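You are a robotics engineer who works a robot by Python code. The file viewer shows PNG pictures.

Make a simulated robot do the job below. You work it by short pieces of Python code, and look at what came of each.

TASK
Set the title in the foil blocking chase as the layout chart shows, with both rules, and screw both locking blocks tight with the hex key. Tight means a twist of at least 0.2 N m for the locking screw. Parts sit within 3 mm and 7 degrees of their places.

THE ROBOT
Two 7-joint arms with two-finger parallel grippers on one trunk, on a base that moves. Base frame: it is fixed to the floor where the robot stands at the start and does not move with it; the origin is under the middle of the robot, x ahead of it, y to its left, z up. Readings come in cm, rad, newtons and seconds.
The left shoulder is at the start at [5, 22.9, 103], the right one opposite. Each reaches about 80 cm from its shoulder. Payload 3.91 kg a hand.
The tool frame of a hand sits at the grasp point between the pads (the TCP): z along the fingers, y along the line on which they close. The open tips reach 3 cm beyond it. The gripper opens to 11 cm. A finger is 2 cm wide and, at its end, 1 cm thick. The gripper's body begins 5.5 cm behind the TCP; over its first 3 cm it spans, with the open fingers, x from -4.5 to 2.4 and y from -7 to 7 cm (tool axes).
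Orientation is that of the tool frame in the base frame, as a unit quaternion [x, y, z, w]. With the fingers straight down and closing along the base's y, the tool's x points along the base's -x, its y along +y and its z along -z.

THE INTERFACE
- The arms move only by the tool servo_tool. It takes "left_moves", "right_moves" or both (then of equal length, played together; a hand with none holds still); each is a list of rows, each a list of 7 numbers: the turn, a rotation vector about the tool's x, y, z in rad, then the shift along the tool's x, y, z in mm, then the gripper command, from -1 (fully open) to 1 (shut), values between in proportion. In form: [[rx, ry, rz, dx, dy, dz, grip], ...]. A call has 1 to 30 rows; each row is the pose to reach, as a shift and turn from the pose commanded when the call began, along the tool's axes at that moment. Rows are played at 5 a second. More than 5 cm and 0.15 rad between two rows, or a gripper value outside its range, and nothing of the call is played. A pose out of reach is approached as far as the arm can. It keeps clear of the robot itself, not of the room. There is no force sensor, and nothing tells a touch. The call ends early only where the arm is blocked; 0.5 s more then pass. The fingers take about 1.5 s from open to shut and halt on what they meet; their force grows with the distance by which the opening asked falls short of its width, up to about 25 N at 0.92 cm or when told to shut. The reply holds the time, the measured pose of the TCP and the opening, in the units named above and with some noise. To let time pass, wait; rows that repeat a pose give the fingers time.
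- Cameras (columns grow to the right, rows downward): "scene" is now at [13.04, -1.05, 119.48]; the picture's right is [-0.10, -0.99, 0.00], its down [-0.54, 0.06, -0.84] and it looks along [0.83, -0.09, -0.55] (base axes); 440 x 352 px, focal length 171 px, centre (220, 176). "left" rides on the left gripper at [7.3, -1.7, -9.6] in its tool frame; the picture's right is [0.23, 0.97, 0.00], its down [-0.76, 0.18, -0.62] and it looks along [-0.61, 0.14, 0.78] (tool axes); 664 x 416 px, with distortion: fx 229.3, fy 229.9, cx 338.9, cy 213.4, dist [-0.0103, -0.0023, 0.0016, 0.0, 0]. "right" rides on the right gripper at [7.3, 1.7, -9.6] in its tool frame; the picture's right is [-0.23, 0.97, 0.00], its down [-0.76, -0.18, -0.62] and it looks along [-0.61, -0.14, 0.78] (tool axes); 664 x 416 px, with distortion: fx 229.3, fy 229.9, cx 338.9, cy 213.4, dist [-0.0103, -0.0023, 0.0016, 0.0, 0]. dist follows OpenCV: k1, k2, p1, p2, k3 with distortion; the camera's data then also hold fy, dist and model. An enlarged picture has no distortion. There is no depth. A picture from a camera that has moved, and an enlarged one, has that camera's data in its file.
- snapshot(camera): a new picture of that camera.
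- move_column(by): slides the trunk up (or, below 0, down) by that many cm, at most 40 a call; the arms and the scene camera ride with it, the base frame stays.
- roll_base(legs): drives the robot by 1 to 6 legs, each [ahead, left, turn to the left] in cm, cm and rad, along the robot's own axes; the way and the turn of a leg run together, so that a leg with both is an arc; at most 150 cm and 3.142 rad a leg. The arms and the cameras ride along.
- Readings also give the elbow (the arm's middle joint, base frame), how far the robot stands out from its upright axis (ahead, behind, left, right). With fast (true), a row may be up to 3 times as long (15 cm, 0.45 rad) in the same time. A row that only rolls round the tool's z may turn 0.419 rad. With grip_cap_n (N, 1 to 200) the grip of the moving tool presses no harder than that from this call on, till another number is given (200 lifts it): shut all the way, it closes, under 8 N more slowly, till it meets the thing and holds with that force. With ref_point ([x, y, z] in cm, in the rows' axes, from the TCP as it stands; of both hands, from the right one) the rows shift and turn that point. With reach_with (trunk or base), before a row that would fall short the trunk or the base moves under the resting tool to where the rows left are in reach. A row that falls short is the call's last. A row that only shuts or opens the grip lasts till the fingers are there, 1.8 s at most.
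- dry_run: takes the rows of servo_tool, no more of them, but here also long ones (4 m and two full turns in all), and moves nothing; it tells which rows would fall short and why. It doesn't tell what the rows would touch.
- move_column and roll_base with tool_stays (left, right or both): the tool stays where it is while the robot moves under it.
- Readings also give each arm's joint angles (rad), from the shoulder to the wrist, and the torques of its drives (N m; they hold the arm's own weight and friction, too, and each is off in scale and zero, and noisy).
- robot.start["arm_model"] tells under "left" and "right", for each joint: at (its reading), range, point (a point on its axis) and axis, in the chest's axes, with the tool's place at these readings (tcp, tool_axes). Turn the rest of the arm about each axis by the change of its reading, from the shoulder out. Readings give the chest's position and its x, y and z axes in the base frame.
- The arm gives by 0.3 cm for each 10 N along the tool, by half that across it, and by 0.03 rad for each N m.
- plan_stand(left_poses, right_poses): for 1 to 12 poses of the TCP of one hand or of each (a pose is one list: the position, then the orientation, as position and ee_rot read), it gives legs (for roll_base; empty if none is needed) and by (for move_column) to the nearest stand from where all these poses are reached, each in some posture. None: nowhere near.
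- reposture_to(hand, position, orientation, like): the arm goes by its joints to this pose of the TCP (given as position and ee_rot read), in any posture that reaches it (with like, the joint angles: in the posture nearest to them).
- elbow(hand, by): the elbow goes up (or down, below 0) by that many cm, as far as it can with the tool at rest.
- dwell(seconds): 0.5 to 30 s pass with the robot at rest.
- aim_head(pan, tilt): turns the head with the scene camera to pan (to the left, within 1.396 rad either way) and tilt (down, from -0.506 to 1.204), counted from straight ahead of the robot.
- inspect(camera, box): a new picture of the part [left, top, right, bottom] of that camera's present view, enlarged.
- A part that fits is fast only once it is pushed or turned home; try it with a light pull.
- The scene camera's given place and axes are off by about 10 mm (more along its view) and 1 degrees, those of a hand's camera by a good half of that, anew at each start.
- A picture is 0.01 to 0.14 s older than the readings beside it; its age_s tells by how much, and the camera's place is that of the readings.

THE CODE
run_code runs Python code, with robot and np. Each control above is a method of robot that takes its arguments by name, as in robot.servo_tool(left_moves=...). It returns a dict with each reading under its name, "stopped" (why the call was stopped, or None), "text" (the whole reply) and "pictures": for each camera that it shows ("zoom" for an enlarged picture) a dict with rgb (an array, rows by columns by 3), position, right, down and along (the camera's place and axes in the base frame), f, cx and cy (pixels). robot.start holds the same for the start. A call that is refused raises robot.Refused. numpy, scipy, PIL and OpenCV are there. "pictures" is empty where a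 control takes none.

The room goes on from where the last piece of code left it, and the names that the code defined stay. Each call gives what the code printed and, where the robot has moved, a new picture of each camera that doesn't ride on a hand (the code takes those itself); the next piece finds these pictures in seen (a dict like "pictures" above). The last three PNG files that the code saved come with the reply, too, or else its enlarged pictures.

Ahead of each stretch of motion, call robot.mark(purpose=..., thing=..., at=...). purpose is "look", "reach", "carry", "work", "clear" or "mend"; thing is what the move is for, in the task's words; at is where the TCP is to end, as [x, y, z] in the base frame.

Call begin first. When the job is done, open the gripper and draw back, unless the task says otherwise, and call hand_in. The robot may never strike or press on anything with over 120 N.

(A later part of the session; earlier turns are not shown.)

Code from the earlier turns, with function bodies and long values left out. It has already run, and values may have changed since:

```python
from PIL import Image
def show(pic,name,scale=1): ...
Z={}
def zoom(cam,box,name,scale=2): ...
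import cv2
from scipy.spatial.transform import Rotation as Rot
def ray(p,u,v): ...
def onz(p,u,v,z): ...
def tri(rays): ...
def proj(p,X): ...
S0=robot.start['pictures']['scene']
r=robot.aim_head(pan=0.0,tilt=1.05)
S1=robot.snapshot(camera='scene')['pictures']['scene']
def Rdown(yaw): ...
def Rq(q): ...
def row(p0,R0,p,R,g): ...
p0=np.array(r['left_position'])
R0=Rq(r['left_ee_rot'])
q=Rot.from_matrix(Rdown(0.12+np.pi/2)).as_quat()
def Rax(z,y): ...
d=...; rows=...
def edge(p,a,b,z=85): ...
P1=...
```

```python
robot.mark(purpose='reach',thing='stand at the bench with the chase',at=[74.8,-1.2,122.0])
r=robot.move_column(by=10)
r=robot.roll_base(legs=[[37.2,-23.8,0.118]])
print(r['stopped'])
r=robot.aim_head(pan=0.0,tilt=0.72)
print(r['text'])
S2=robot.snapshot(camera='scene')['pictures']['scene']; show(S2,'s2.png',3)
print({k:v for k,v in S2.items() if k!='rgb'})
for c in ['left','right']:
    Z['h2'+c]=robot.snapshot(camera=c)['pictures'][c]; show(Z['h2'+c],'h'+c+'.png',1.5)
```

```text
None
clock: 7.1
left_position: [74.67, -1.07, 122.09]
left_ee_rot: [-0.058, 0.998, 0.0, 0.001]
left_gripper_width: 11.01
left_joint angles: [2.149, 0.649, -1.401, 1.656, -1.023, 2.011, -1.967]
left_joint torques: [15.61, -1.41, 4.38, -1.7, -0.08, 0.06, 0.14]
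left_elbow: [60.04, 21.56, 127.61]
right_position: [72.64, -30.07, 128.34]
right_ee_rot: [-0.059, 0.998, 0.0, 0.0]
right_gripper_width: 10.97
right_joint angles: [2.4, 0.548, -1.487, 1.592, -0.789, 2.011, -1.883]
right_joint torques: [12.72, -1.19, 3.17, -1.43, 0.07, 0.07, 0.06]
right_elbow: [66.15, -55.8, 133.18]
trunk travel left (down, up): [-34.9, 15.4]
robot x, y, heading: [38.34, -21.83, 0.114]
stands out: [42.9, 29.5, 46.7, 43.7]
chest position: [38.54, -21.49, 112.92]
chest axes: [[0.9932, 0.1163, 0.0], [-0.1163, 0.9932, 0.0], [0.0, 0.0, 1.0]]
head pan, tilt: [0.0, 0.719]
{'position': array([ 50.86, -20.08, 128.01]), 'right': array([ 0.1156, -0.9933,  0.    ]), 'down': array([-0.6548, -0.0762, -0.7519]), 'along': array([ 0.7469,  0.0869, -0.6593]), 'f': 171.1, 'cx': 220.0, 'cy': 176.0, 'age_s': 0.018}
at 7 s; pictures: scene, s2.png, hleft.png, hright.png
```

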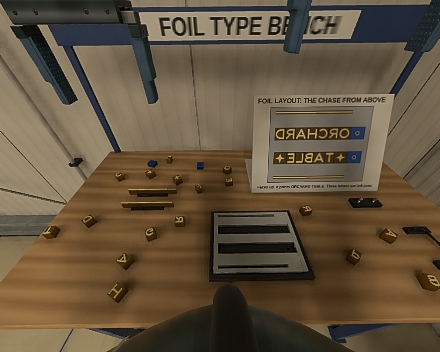

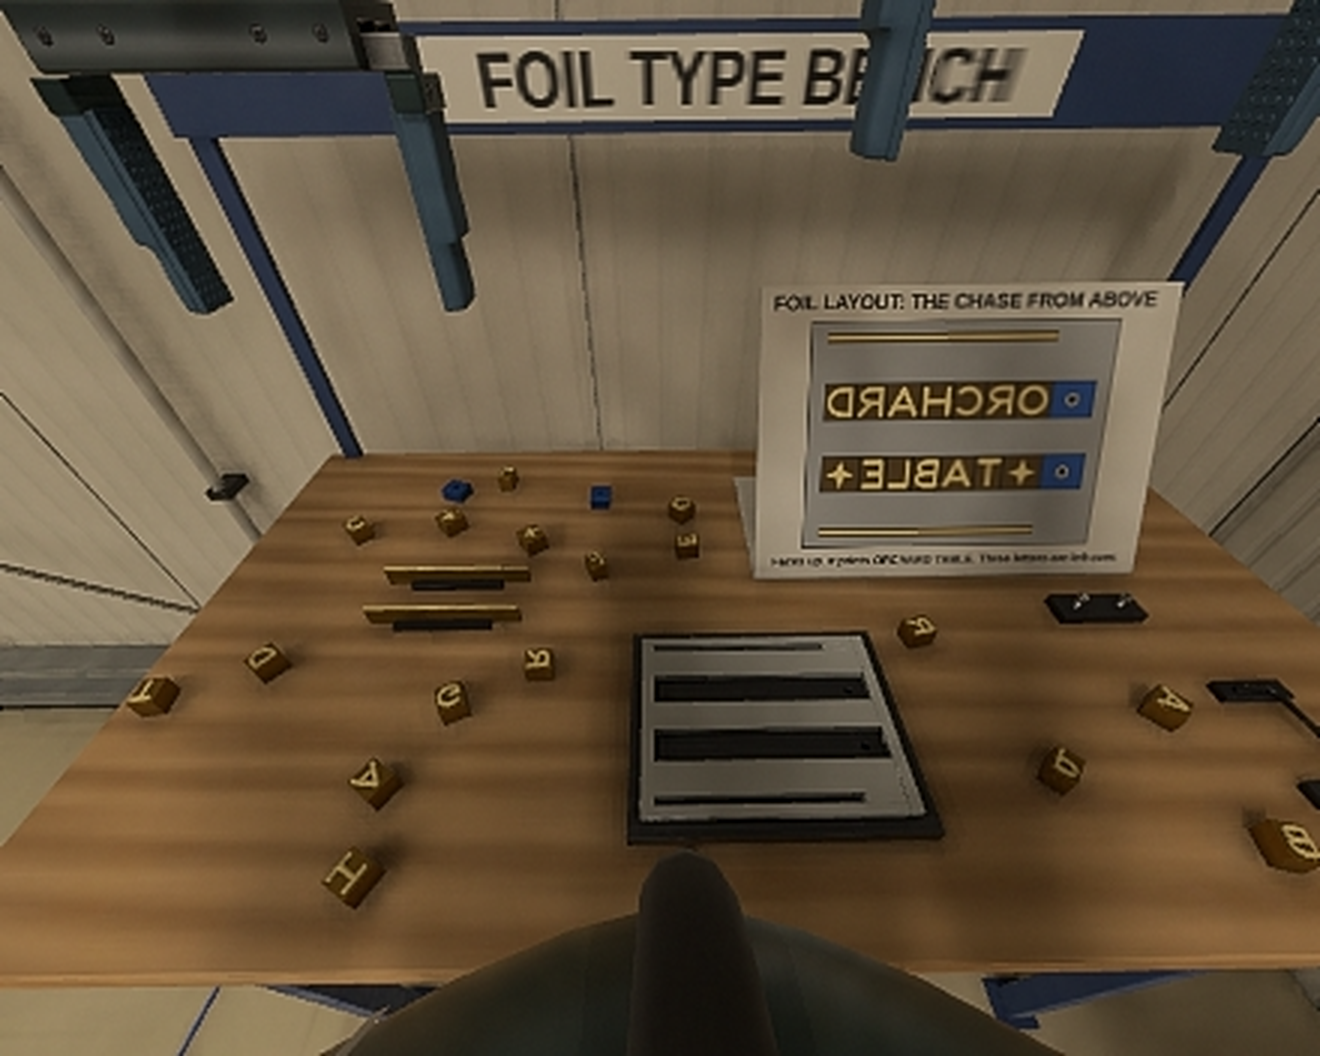

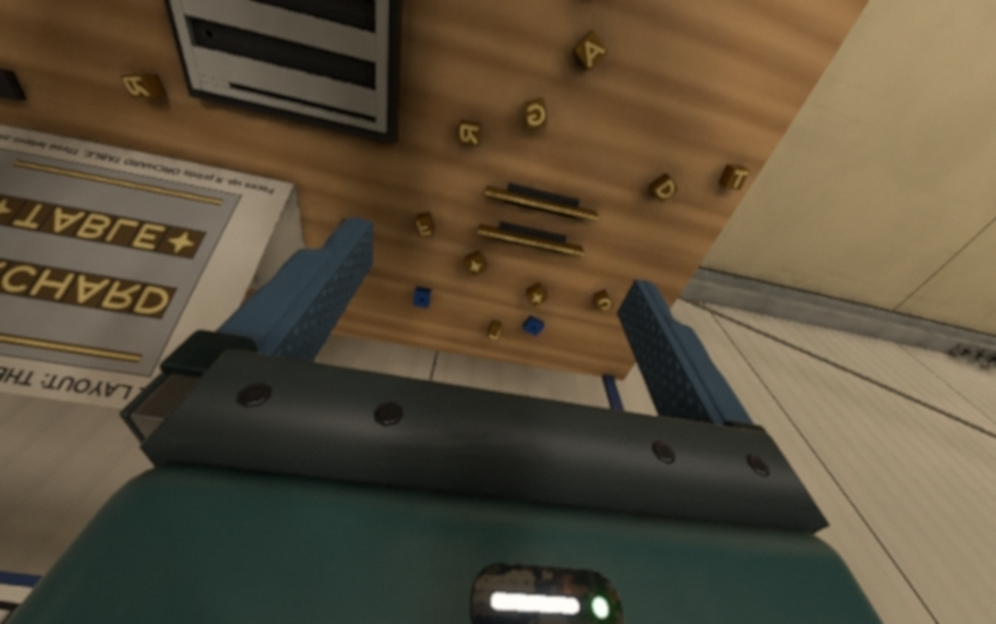

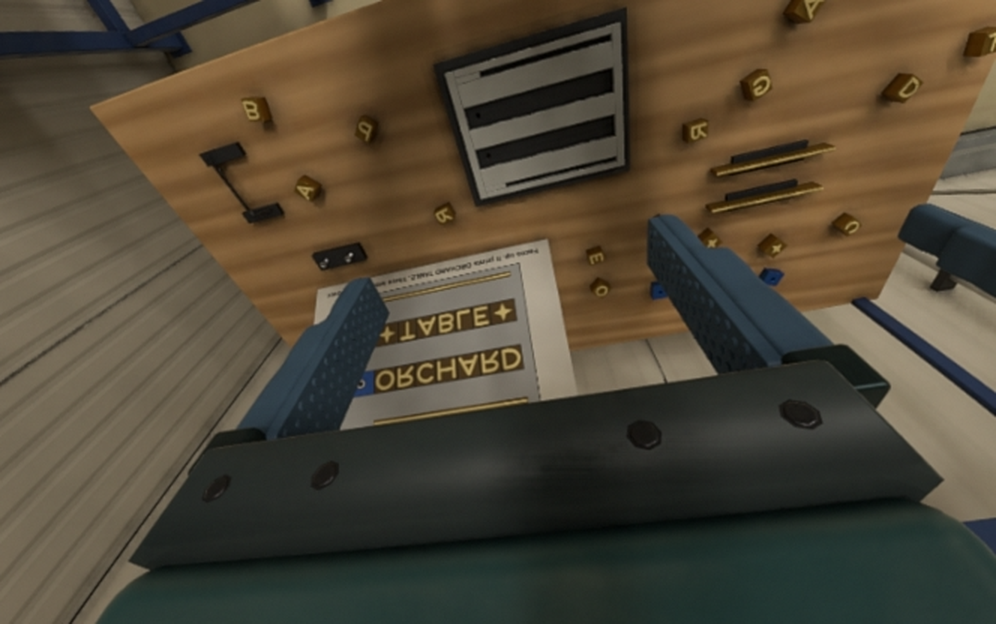

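```python
A0=0.118
RB=Rot.from_euler('z',A0).as_matrix()   # bench frame (w,u,z) -> base
def W(p): return (RB@np.asarray(p,float).T).T
def B(p): return (RB.T@np.asarray(p,float).T).T
SIZE={'scene':(440,352),'left':(664,416),'right':(664,416)}
def snap(cam):
    p=robot.snapshot(camera=cam)['pictures'][cam]; p['cam']=cam; return p
def zoomat(cam,full,X,half,maxz=6.0):
    """enlarged picture round world points X (base frame) ; half = margin in cm"""
    X=np.atleast_2d(X); pts=np.vstack([X+np.array([a,b,0]) for a in(-half,half) for b in(-half,half)])
    uv=proj(full,pts); Wd,H=SIZE[cam]
    lo=uv.min(0);hi=uv.max(0);c=(lo+hi)/2
    s=max((hi[0]-lo[0])/Wd,(hi[1]-lo[1])/H,1/maxz); s=min(s,1)
    hw,hh=Wd*s/2,H*s/2
    c=np.clip(c,[hw,hh],[Wd-hw,H-hh])
    box=[int(round(c[0]-hw)),int(round(c[1]-hh)),int(round(c[0]+hw)),int(round(c[1]+hh))]
    p=robot.inspect(camera=cam,box=box)['pictures']['zoom']; p['cam']=cam
    return p
def tiles(cam,full,w0,w1,u0,u1,z,mag=6):
    Wd,H=SIZE[cam]
    g=np.array([[w,u,z] for w in np.linspace(w0,w1,40) for u in np.linspace(u0,u1,40)])
    uv=proj(full,W(g)); tw,th=int(Wd/mag)+1,int(H/mag)+1
    ok=(uv[:,0]>=0)&(uv[:,0]<Wd)&(uv[:,1]>=0)&(uv[:,1]<H)&((W(g)-full['position'])@full['along']>0)
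    uv=uv[ok]; out=[]
    if len(uv)==0: return out
    lo=uv.min(0)-2;hi=uv.max(0)+2
    nx=max(1,int(np.ceil((hi[0]-lo[0]-8)/(tw-8))));ny=max(1,int(np.ceil((hi[1]-lo[1]-8)/(th-8))))
    for i in range(nx):
        for j in range(ny):
            l=int(np.clip(lo[0]+i*(tw-8),0,Wd-tw));t=int(np.clip(lo[1]+j*(th-8),0,H-th))
            if not np.any((uv[:,0]>=l-3)&(uv[:,0]<=l+tw+3)&(uv[:,1]>=t-3)&(uv[:,1]<=t+th+3)): continue
            p=robot.inspect(camera=cam,box=[l,t,l+tw,t+th])['pictures']['zoom'];p['cam']=cam;out.append(p)
    return out
def ortho(ps,w0,w1,u0,u1,z,ppc=40):
    if isinstance(ps,dict): ps=[ps]
    ws=w1-(np.arange(int(round((w1-w0)*ppc)))+.5)/ppc; us=u1-(np.arange(int(round((u1-u0)*ppc)))+.5)/ppc
    UU,WW=np.meshgrid(us,ws); X=W(np.stack([WW.ravel(),UU.ravel(),np.full(WW.size,z)],1))
    acc=np.zeros(WW.shape+(3,));wt=np.zeros(WW.shape)
    for p in ps:
        uv=(proj(p,X)-0.5).reshape(WW.shape+(2,)).astype(np.float32); h,w_=p['rgb'].shape[:2]
        im=cv2.remap(p['rgb'],uv[...,0],uv[...,1],cv2.INTER_CUBIC).astype(float)
        m=np.clip(np.minimum(np.minimum(uv[...,0],w_-1-uv[...,0]),np.minimum(uv[...,1],h-1-uv[...,1])),0,20)*(p['f']/200.)**4
        acc+=im*m[...,None];wt+=m
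    return (acc/np.maximum(wt,1e-6)[...,None]).clip(0,255).astype(np.uint8)
def grid(im,w1,u1,ppc,step=1,gain=1.0,gamma=1.0):
    im=(255*(np.clip(im.astype(float)*gain/255,0,1))**gamma).astype(np.uint8).copy(); h,w_=im.shape[:2]
    for w in np.arange(np.floor(w1/step)*step,w1-h/ppc,-step):
        y=int(round((w1-w)*ppc)); cv2.line(im,(0,y),(8,y),(0,255,0),1); cv2.putText(im,'%g'%round(w,2),(10,y+4),0,0.4,(0,255,0),1)
    for u in np.arange(np.floor(u1/step)*step,u1-w_/ppc,-step):
        x=int(round((u1-u)*ppc)); cv2.line(im,(x,0),(x,8),(0,255,0),1); cv2.putText(im,'%g'%round(u,2),(x-12,20),0,0.4,(0,255,0),1)
    return im
def save(im,name): Image.fromarray(im).save(name)
import time
F2={c:snap(c) for c in ['scene','left','right']}
t=time.time()
T2={c:tiles(c,F2[c],56,110,-85,24,87) for c in F2}
print({c:len(T2[c]) for c in T2},time.time()-t)
for c in T2:
    save(grid(ortho(T2[c],58,84,-50,-20,87.3,40),84,-20,40,2,1.3,0.8),'o_'+c+'.png')
```

```text
{'scene': 28, 'left': 26, 'right': 26} 40.801955461502075
at 7 s; pictures: o_scene.png, o_left.png, o_right.png
```

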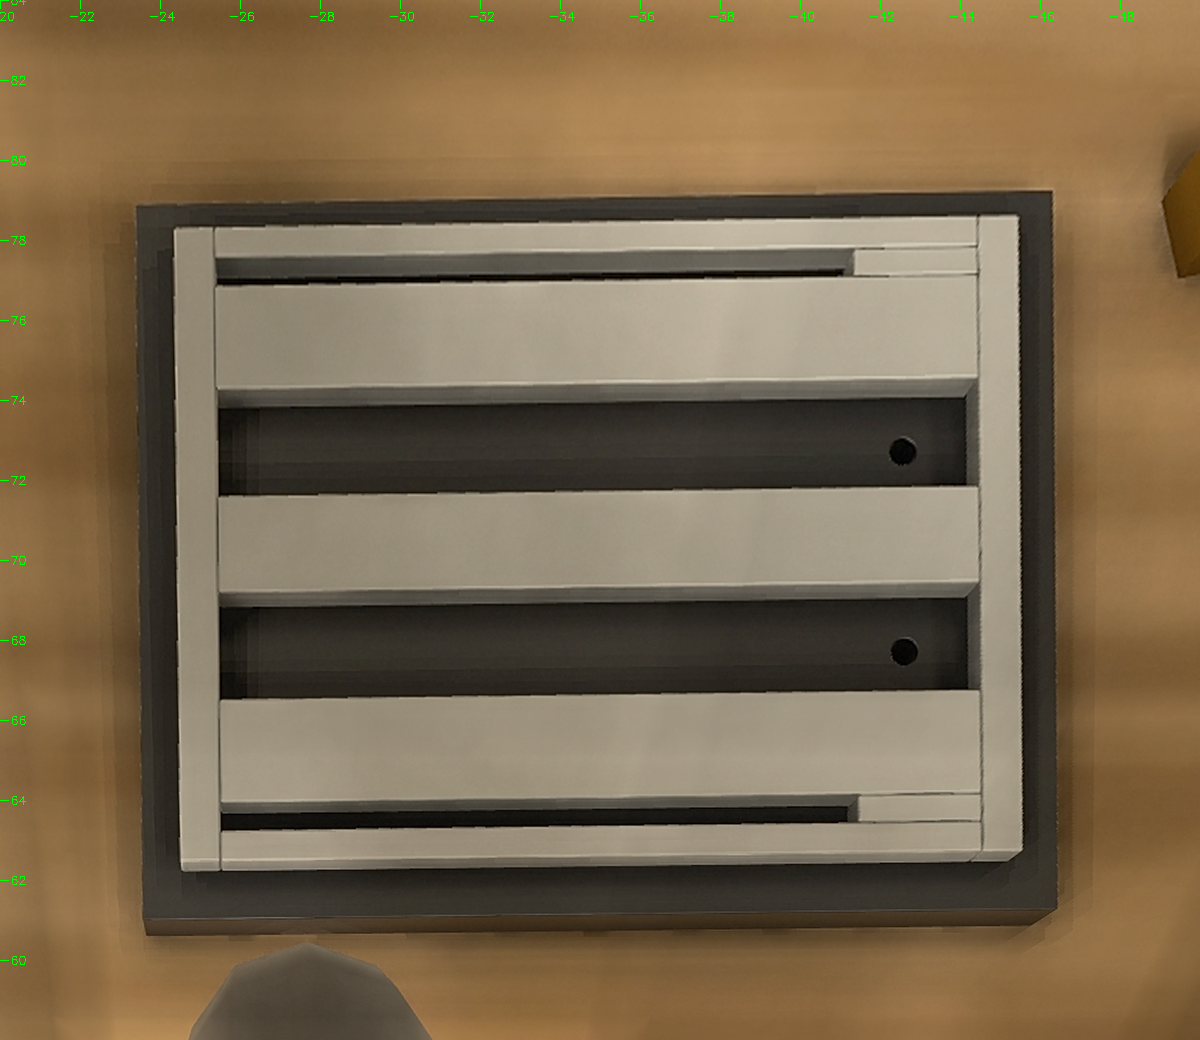

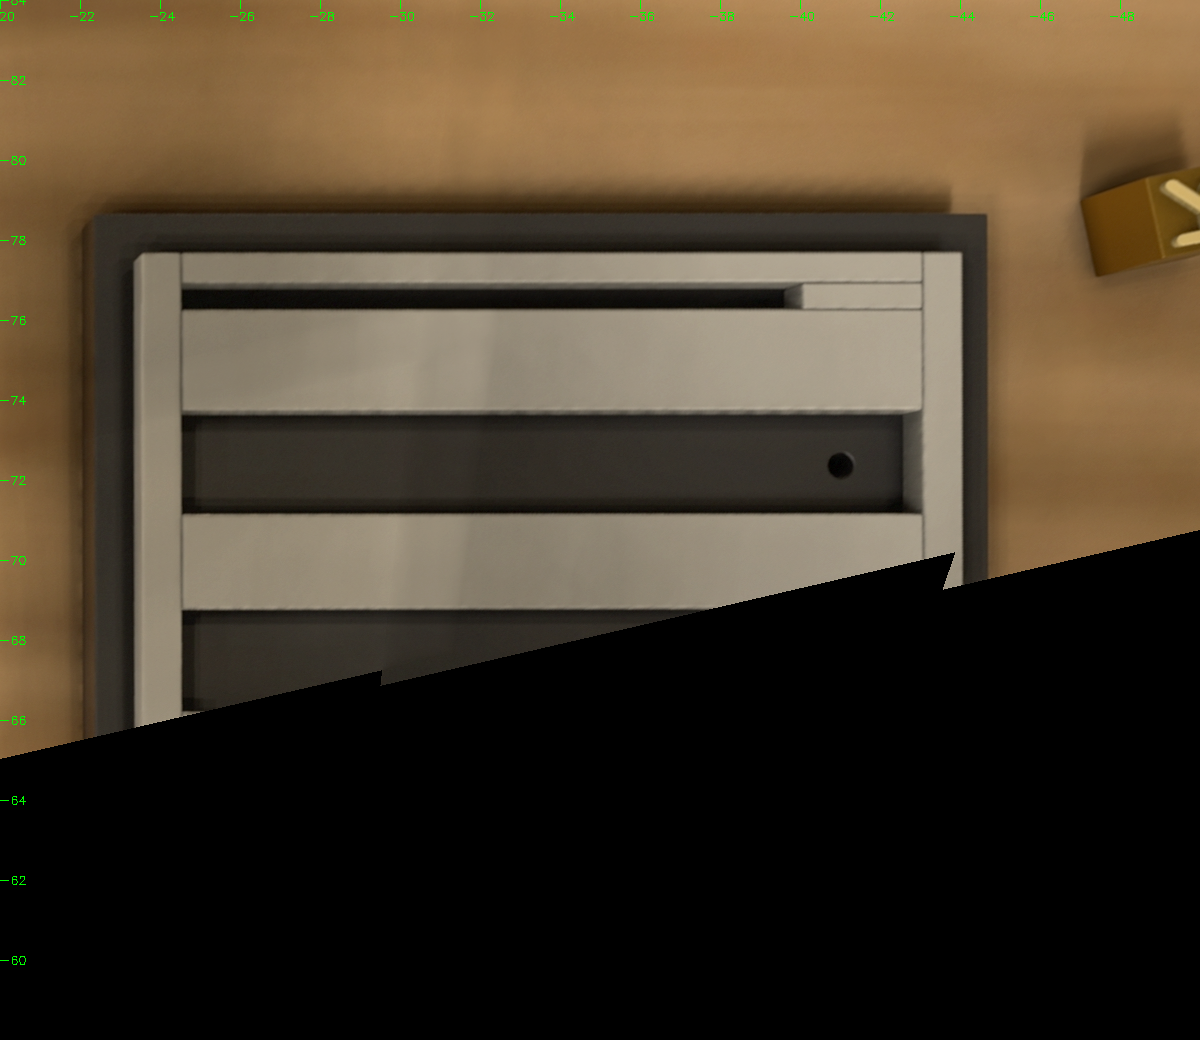

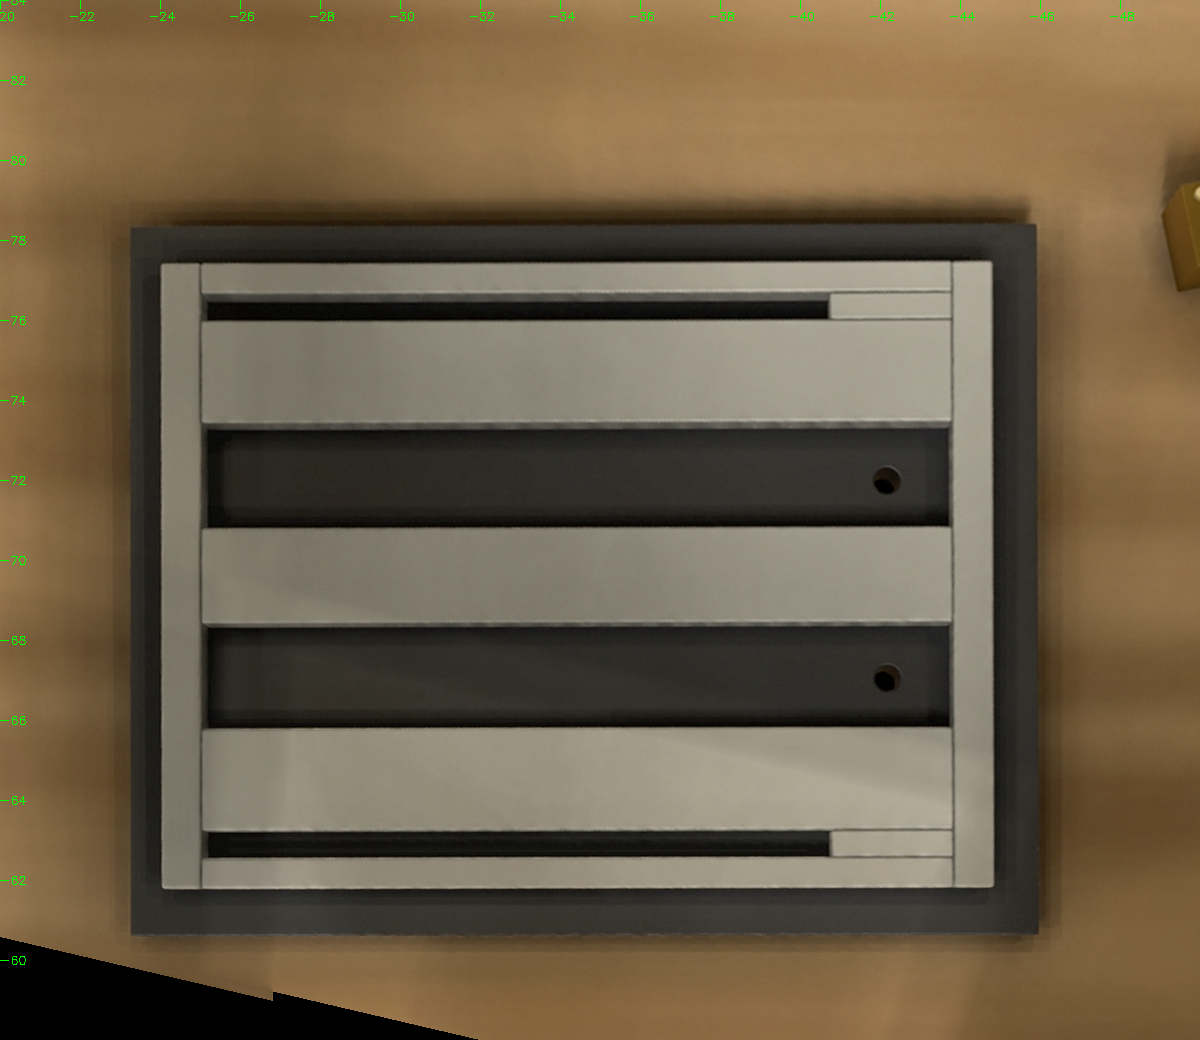

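```python
for c in T2:
    save(grid(ortho(T2[c],55,109,-33,23,87.4,22),109,23,22,4,1.3,0.8),'o_'+c+'.png')
```

```text
at 7 s; pictures: o_scene.png, o_left.png, o_right.png
```

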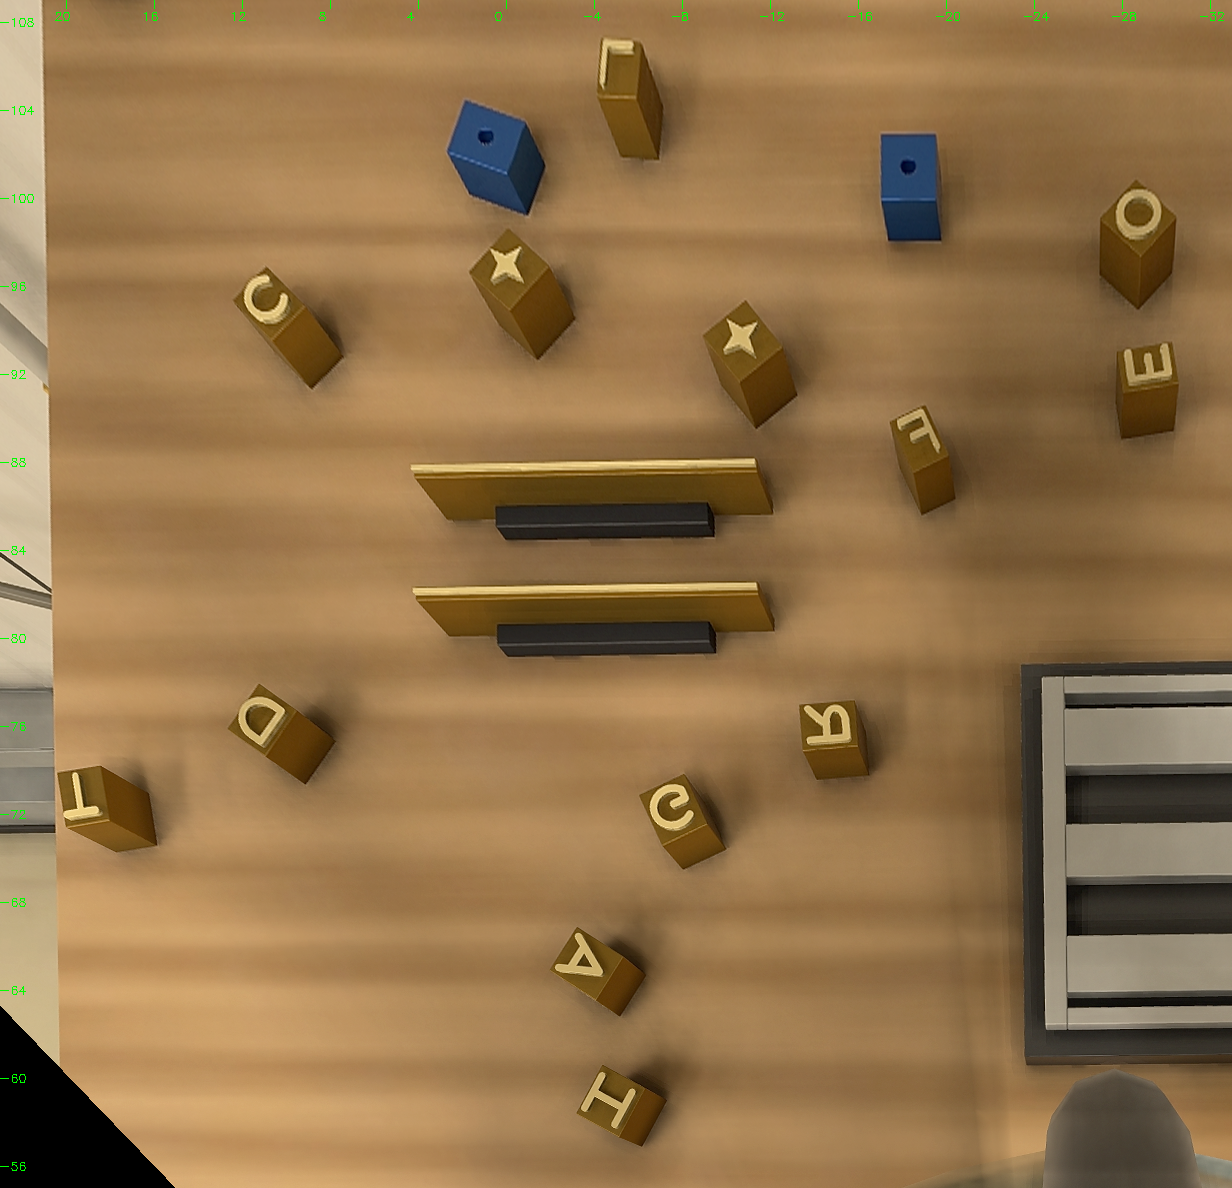

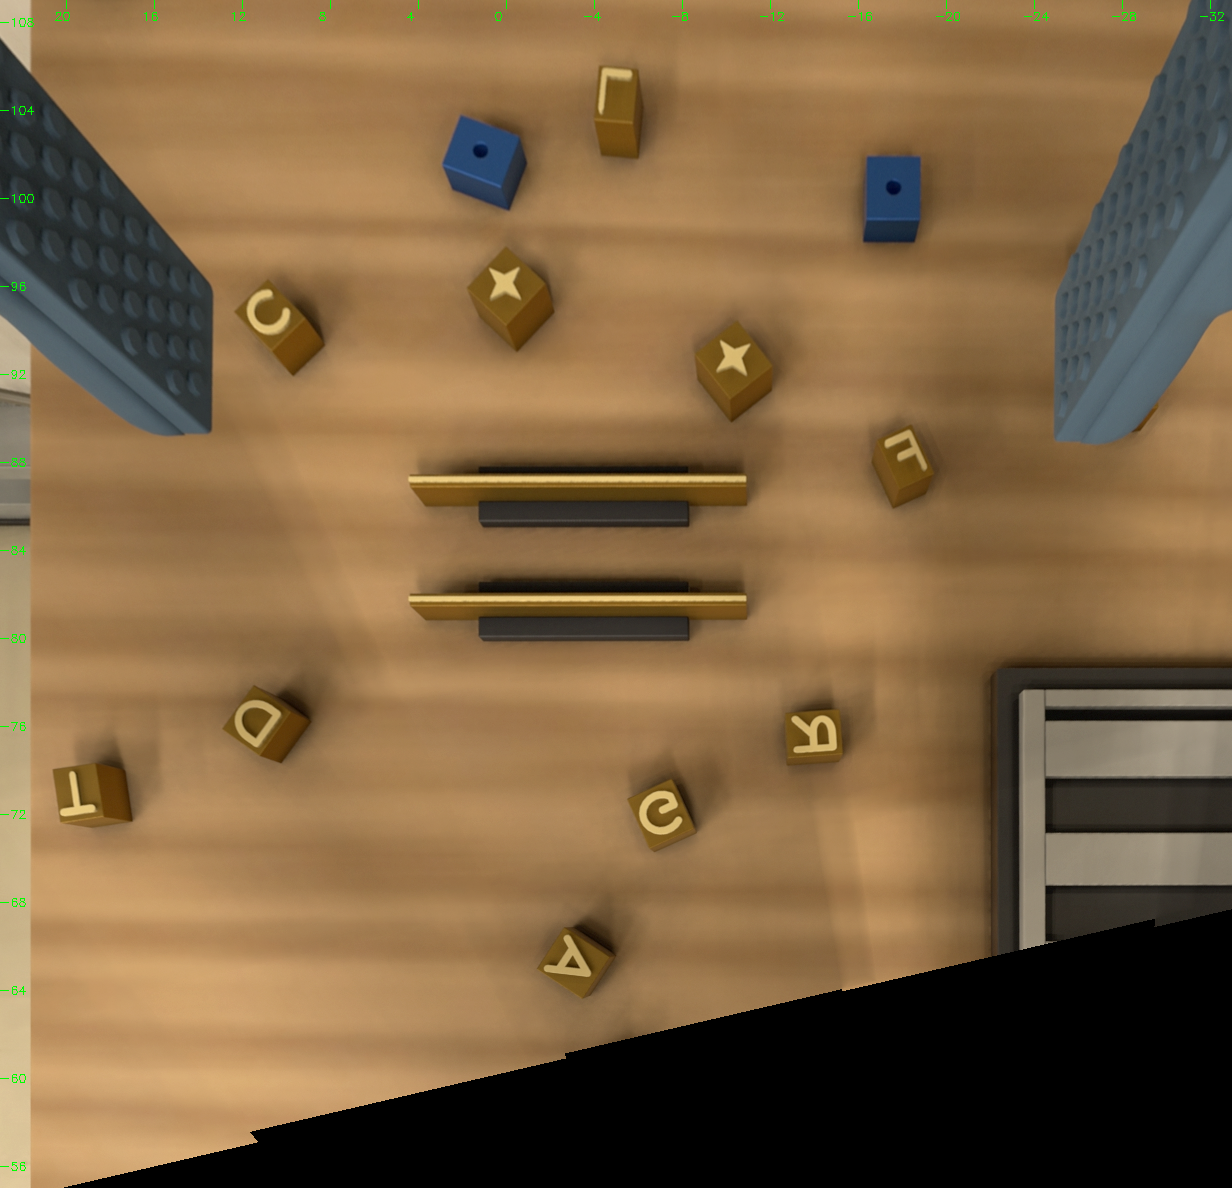

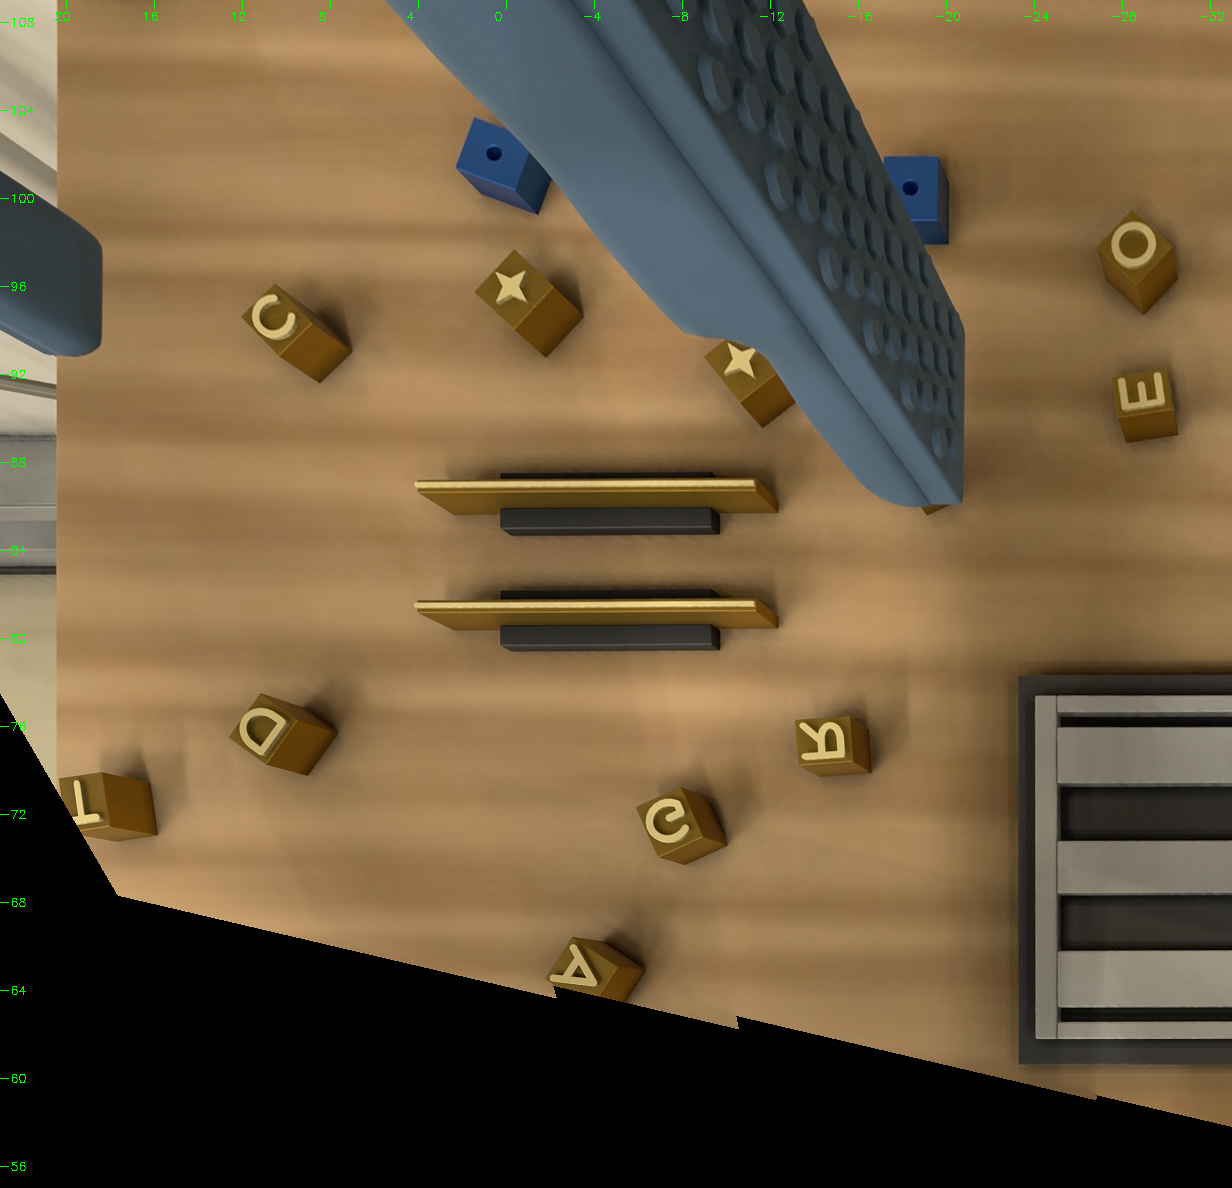

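```python
save(grid(ortho(T2['right'],57,90,-86,-46,87.0,30),90,-46,30,2,1.4,0.8),'o_right.png')
save(grid(ortho(T2['scene'],57,90,-86,-46,87.0,30),90,-46,30,2,1.4,0.8),'o_scene.png')
# chart mosaic
def mosaic(cam,box,mag=6):
    Wd,H=SIZE[cam]; full=snap(cam); l0,t0,r0,b0=box; tw,th=int(Wd/mag)+1,int(H/mag)+1
    out=np.zeros((int((b0-t0)*mag),int((r0-l0)*mag),3),np.uint8)
    v=dict(full); v.pop('dist',None); v.pop('fy',None); v['f']=full['f']*mag; v['cx']=(full['cx']-l0)*mag; v['cy']=(full['cy']-t0)*mag
    yy,xx=np.mgrid[:out.shape[0],:out.shape[1]]+.5
    acc=np.zeros(out.shape);wt=np.zeros(out.shape[:2])
    nx=max(1,int(np.ceil((r0-l0-10)/(tw-10))));ny=max(1,int(np.ceil((b0-t0-10)/(th-10))))
    for i in range(nx):
        for j in range(ny):
            l=int(np.clip(l0+i*(tw-10),0,Wd-tw));t=int(np.clip(t0+j*(th-10),0,H-th))
            p=robot.inspect(camera=cam,box=[l,t,l+tw,t+th])['pictures']['zoom']
            mx=((xx-v['cx'])/v['f']*p['f']+p['cx']-.5).astype(np.float32);my=((yy-v['cy'])/v['f']*p['f']+p['cy']-.5).astype(np.float32)
            im=cv2.remap(p['rgb'],mx,my,cv2.INTER_CUBIC);h,w_=p['rgb'].shape[:2]
            m=np.clip(np.minimum(np.minimum(mx,w_-1-mx),np.minimum(my,h-1-my)),0,20)
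            acc+=im*m[...,None];wt+=m
    v['rgb']=(acc/np.maximum(wt,1e-6)[...,None]).clip(0,255).astype(np.uint8); return v
CH=mosaic('scene',[248,90,398,196]); show(CH,'chart.png',1.4)
```

```text
at 7 s; pictures: o_right.png, o_scene.png, chart.png
```

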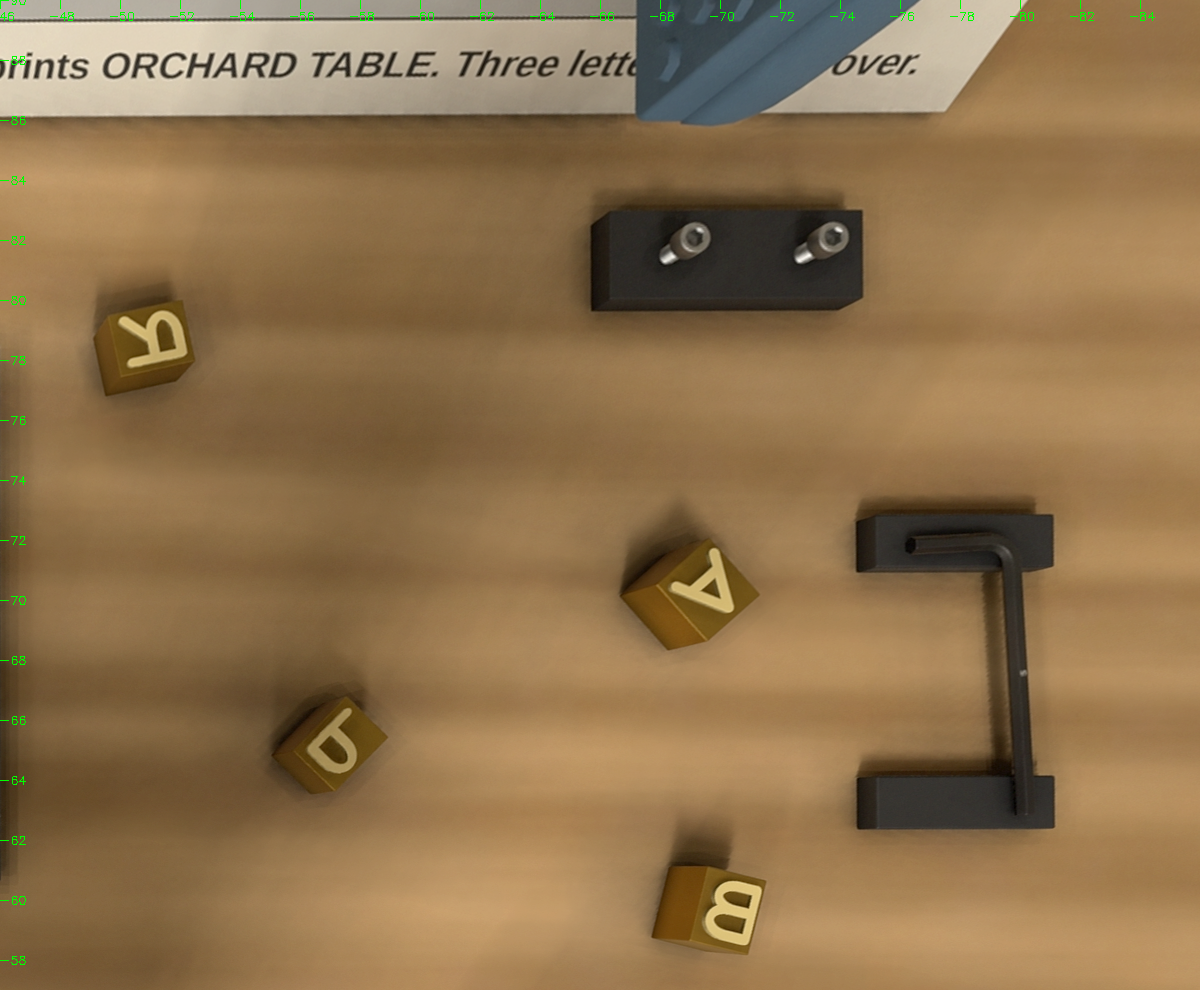

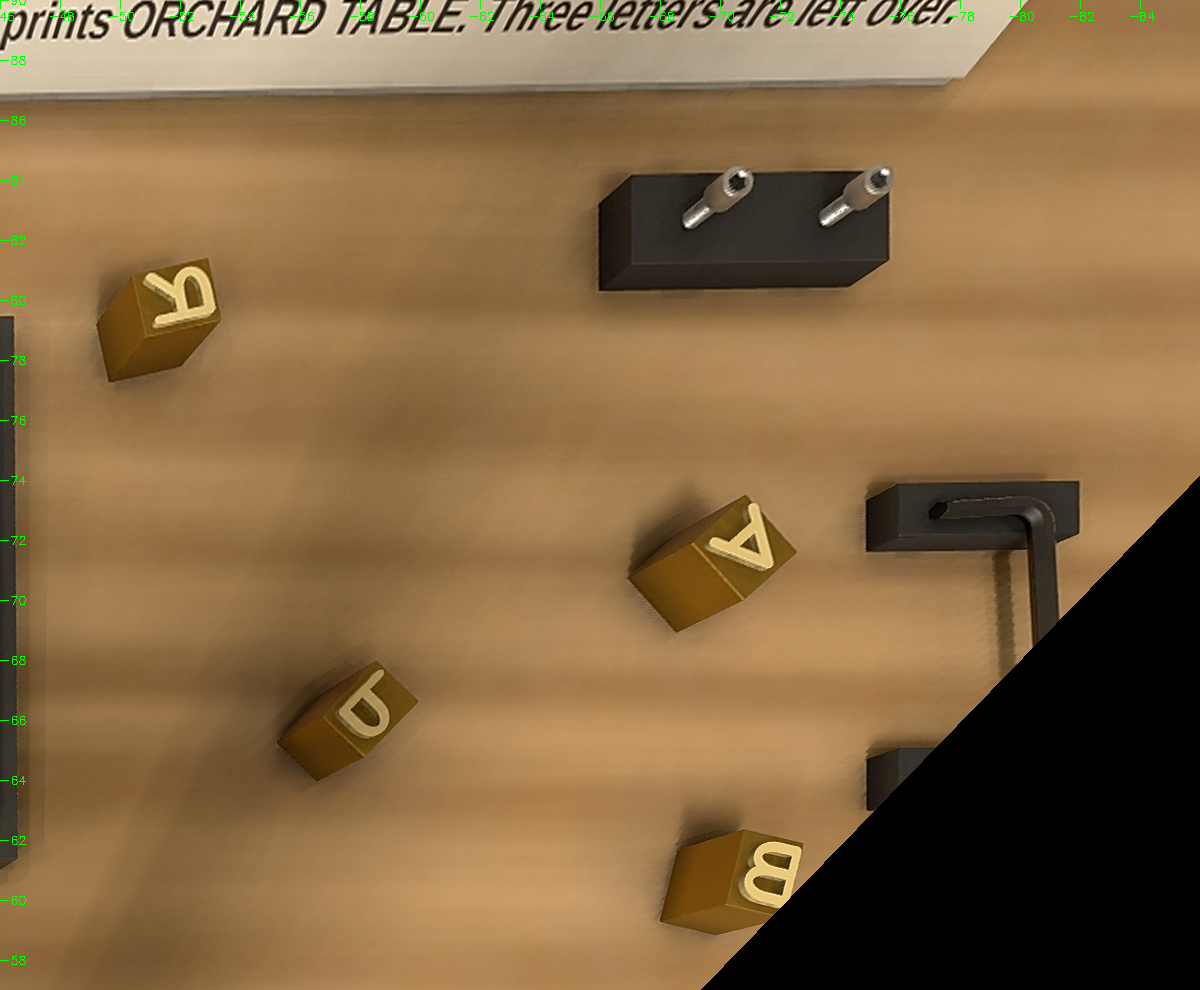

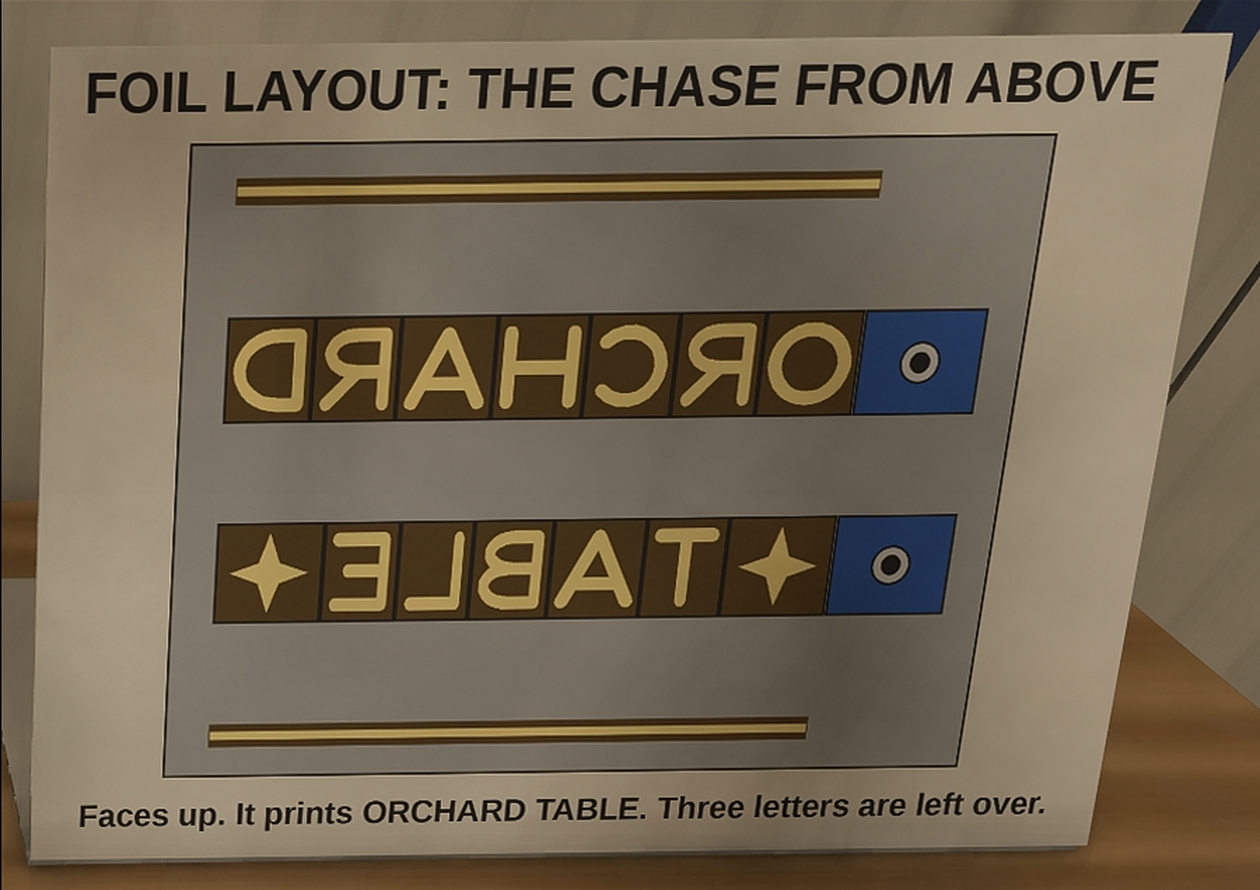

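```python
src=np.array([[191,144],[1057,134],[957,766],[164,776]],np.float32)/1.4
LW,LH=20.8,15.6
dst=np.array([[0,0],[LW,0],[LW,LH],[0,LH]],np.float32)*60+20
Hm=cv2.getPerspectiveTransform(src-.5,dst-.5)
chart=cv2.warpPerspective(CH['rgb'],Hm,(int(LW*60+40),int(LH*60+40)),flags=cv2.INTER_CUBIC)
save((255*(chart/255.*1.4).clip(0,1)**.8).astype(np.uint8),'chart.png')
g=chart.astype(float).sum(2)
from scipy.signal import find_peaks
for y in [4.1,6.4,9.15,11.45]:
    pr=g[int(y*60+20)-2:int(y*60+20)+3].mean(0); pk,_=find_peaks(-pr,prominence=15); print(y,((pk+.5-20)/60).round(2))
for x in [1.3,10,19.5]:
    pr=g[:,int(x*60+20)-2:int(x*60+20)+3].mean(1); pk,_=find_peaks(-pr,prominence=15); print(x,((pk+.5-20)/60).round(2))
```

```text
4.1 [1.000e-02 2.100e-01 1.120e+00 3.280e+00 5.360e+00 7.780e+00 1.001e+01
 1.226e+01 1.436e+01 1.673e+01 1.682e+01 1.977e+01 1.996e+01 2.078e+01]
6.4 [1.000e-02 9.800e-01 1.120e+00 3.280e+00 3.460e+00 5.360e+00 7.780e+00
 1.004e+01 1.188e+01 1.224e+01 1.436e+01 1.652e+01 1.673e+01 1.681e+01
 1.977e+01 2.002e+01 2.078e+01]
9.15 [-1.000e-02  9.800e-01  1.120e+00  3.840e+00  5.710e+00  7.320e+00
  7.620e+00  9.610e+00  1.194e+01  1.288e+01  1.404e+01  1.658e+01
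  1.673e+01  1.681e+01  1.977e+01  1.989e+01  2.078e+01]
11.45 [-1.000e-02  9.800e-01  1.110e+00  3.180e+00  3.840e+00  5.710e+00
  7.610e+00  9.440e+00  9.610e+00  1.194e+01  1.408e+01  1.673e+01
  1.681e+01  1.977e+01  1.991e+01  2.078e+01]
1.3 [ 0.02  0.14  0.84  0.96  1.08  1.26  1.38  1.51  4.08  4.97  5.66  6.56
  6.69  9.09  9.84 11.58 14.14 14.29 14.39 14.56 14.71 14.81 14.96 15.62]
10 [ 0.02  0.14  0.84  0.94  1.06  1.26  1.38  1.49  4.08  6.54  6.69  9.07
 10.54 11.19 11.36 11.56 11.69 14.28 14.38 14.56 14.69 14.79 15.49 15.62]
19.5 [1.000e-02 3.910e+00 4.060e+00 6.310e+00 6.540e+00 6.660e+00 9.070e+00
 1.156e+01 1.411e+01 1.434e+01 1.561e+01 1.572e+01]
at 7 s; pictures: chart.png
```

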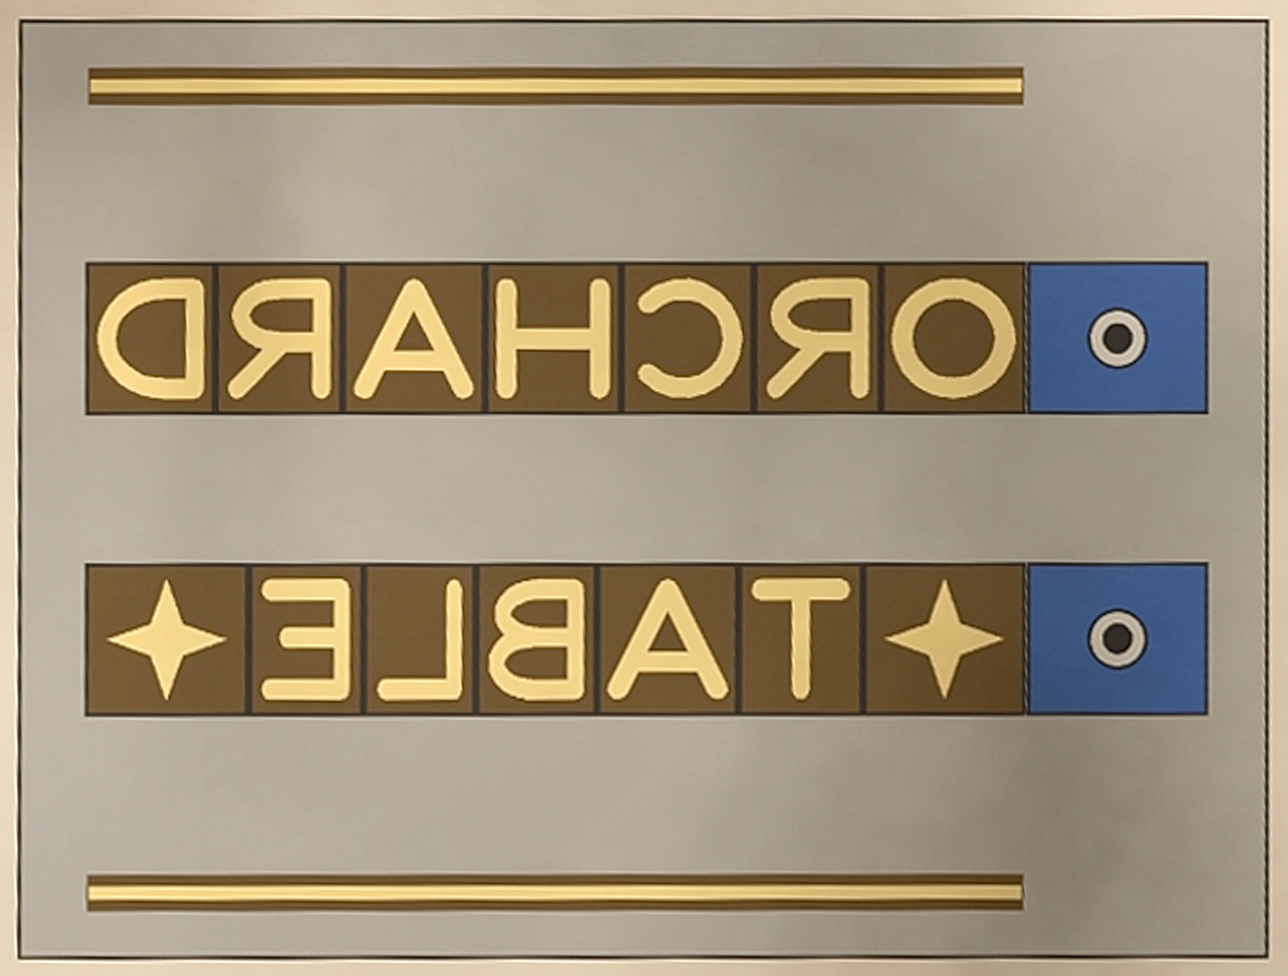

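```python
from scipy import ndimage as ndi
def px2b(x,y,w1,u1,ppc): return np.array([w1-y/ppc,u1-x/ppc])
L0={'T':(72.9,19.4),'D':(76.1,11.2),'C':(94.8,10.7),'H':(59.0,-4.6),'A':(65.4,-3.2),'G':(72.1,-7.2),'R':(75.6,-14.3),'F':(88.8,-18.4),'s1':(96.2,0),'s2':(92.9,-10.5),'L':(105,-4.9),'O':(98.3,-28.6),'E':(91.6,-29),'R2':(79,-51.4),'P':(65.6,-57.4),'A2':(71,-69.9),'B':(60,-70.8)}
def glyph(ps,c,z,half=2.6,ppc=50):
    im=ortho(ps,c[0]-half,c[0]+half,c[1]-half,c[1]+half,z,ppc); f=ndi.gaussian_filter(im.astype(float),(1,1,0))
    s=f[...,1]*1.0-0.62*f[...,0]     # pale gold scores high
    s=s*(f[...,0]>f[...,2]*1.3)
    top=np.percentile(s,99.3)
    m=s>0.62*top
    lab,n=ndi.label(m)
    if n==0: return None,im,m
    k=np.argmax(ndi.sum(m,lab,range(1,n+1)))+1; m=lab==k
    ys,xs=np.nonzero(m)
    return dict(c=px2b(xs.mean()+.5,ys.mean()+.5,c[0]+half,c[1]+half,ppc),area=m.sum()/ppc**2,top=top),im,m
G2={};ims=[]
for cam in T2:
    rowi=[]
    for n,c in L0.items():
        g,im,m=glyph(T2[cam],c,87.4); G2[cam,n]=g
        im=(255*(im/255.*1.3).clip(0,1)**.8).astype(np.uint8)
        im[m^ndi.binary_erosion(m,iterations=2)]=(255,0,0); rowi.append(cv2.resize(im,(140,140),interpolation=cv2.INTER_AREA))
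    rowi.append(rowi[0]*0); ims+= [np.hstack(rowi[:9]),np.hstack(rowi[9:])]
save(np.vstack(ims),'gl.png')
for n in L0: print(n,[(G2[c,n]['c'].round(2).tolist(),round(G2[c,n]['area'],2)) if G2[c,n] else None for c in T2])
```

```text
T [([72.44, 19.36], np.float64(1.11)), ([72.89, 21.8], np.float64(2.1)), ([74.69, 20.89], np.float64(1.72))]
D [([76.35, 11.17], np.float64(1.73)), ([76.21, 11.35], np.float64(1.67)), ([75.86, 11.13], np.float64(1.7))]
C [([95.27, 11.01], np.float64(1.52)), ([94.69, 10.91], np.float64(1.46)), ([94.47, 10.67], np.float64(1.41))]
H [([58.99, -4.65], np.float64(1.6)), ([61.31, -2.8], np.float64(1.03)), None]
A [([65.31, -3.44], np.float64(1.63)), ([65.28, -2.92], np.float64(1.51)), ([64.84, -3.2], np.float64(1.54))]
G [([72.32, -7.49], np.float64(1.81)), ([72.06, -6.99], np.float64(1.71)), ([71.7, -7.3], np.float64(1.76))]
R [([76.02, -14.71], np.float64(1.94)), ([75.6, -14.11], np.float64(1.77)), ([75.27, -14.49], np.float64(1.79))]
F [([89.59, -18.79], np.float64(1.12)), ([88.67, -18.22], np.float64(1.1)), ([86.57, -16.27], np.float64(0.76))]
s1 [([96.98, -0.03], np.float64(1.15)), ([96.11, 0.05], np.float64(1.11)), ([95.96, -0.22], np.float64(1.08))]
s2 [([93.68, -10.66], np.float64(1.14)), ([92.74, -10.33], np.float64(1.11)), ([92.61, -10.67], np.float64(1.07))]
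L [([106.56, -4.87], np.float64(0.99)), ([105.27, -4.77], np.float64(0.92)), None]
O [([99.26, -28.72], np.float64(2.07)), ([99.28, -26.47], np.float64(0.89)), ([97.87, -28.54], np.float64(1.87))]
E [([92.36, -29.21], np.float64(1.67)), ([89.72, -30.4], np.float64(3.66)), ([91.06, -28.92], np.float64(1.59))]
R2 [([79.83, -51.88], np.float64(1.9)), ([78.76, -50.26], np.float64(1.84)), ([78.58, -51.09], np.float64(1.81))]
P [([66.19, -57.91], np.float64(1.41)), None, ([65.1, -56.99], np.float64(1.39))]
A2 [([71.71, -70.51], np.float64(1.68)), None, ([70.37, -69.38], np.float64(1.65))]
B [([60.74, -71.31], np.float64(2.1)), None, ([59.61, -70.2], np.float64(2.0))]
at 7 s; pictures: gl.png
```

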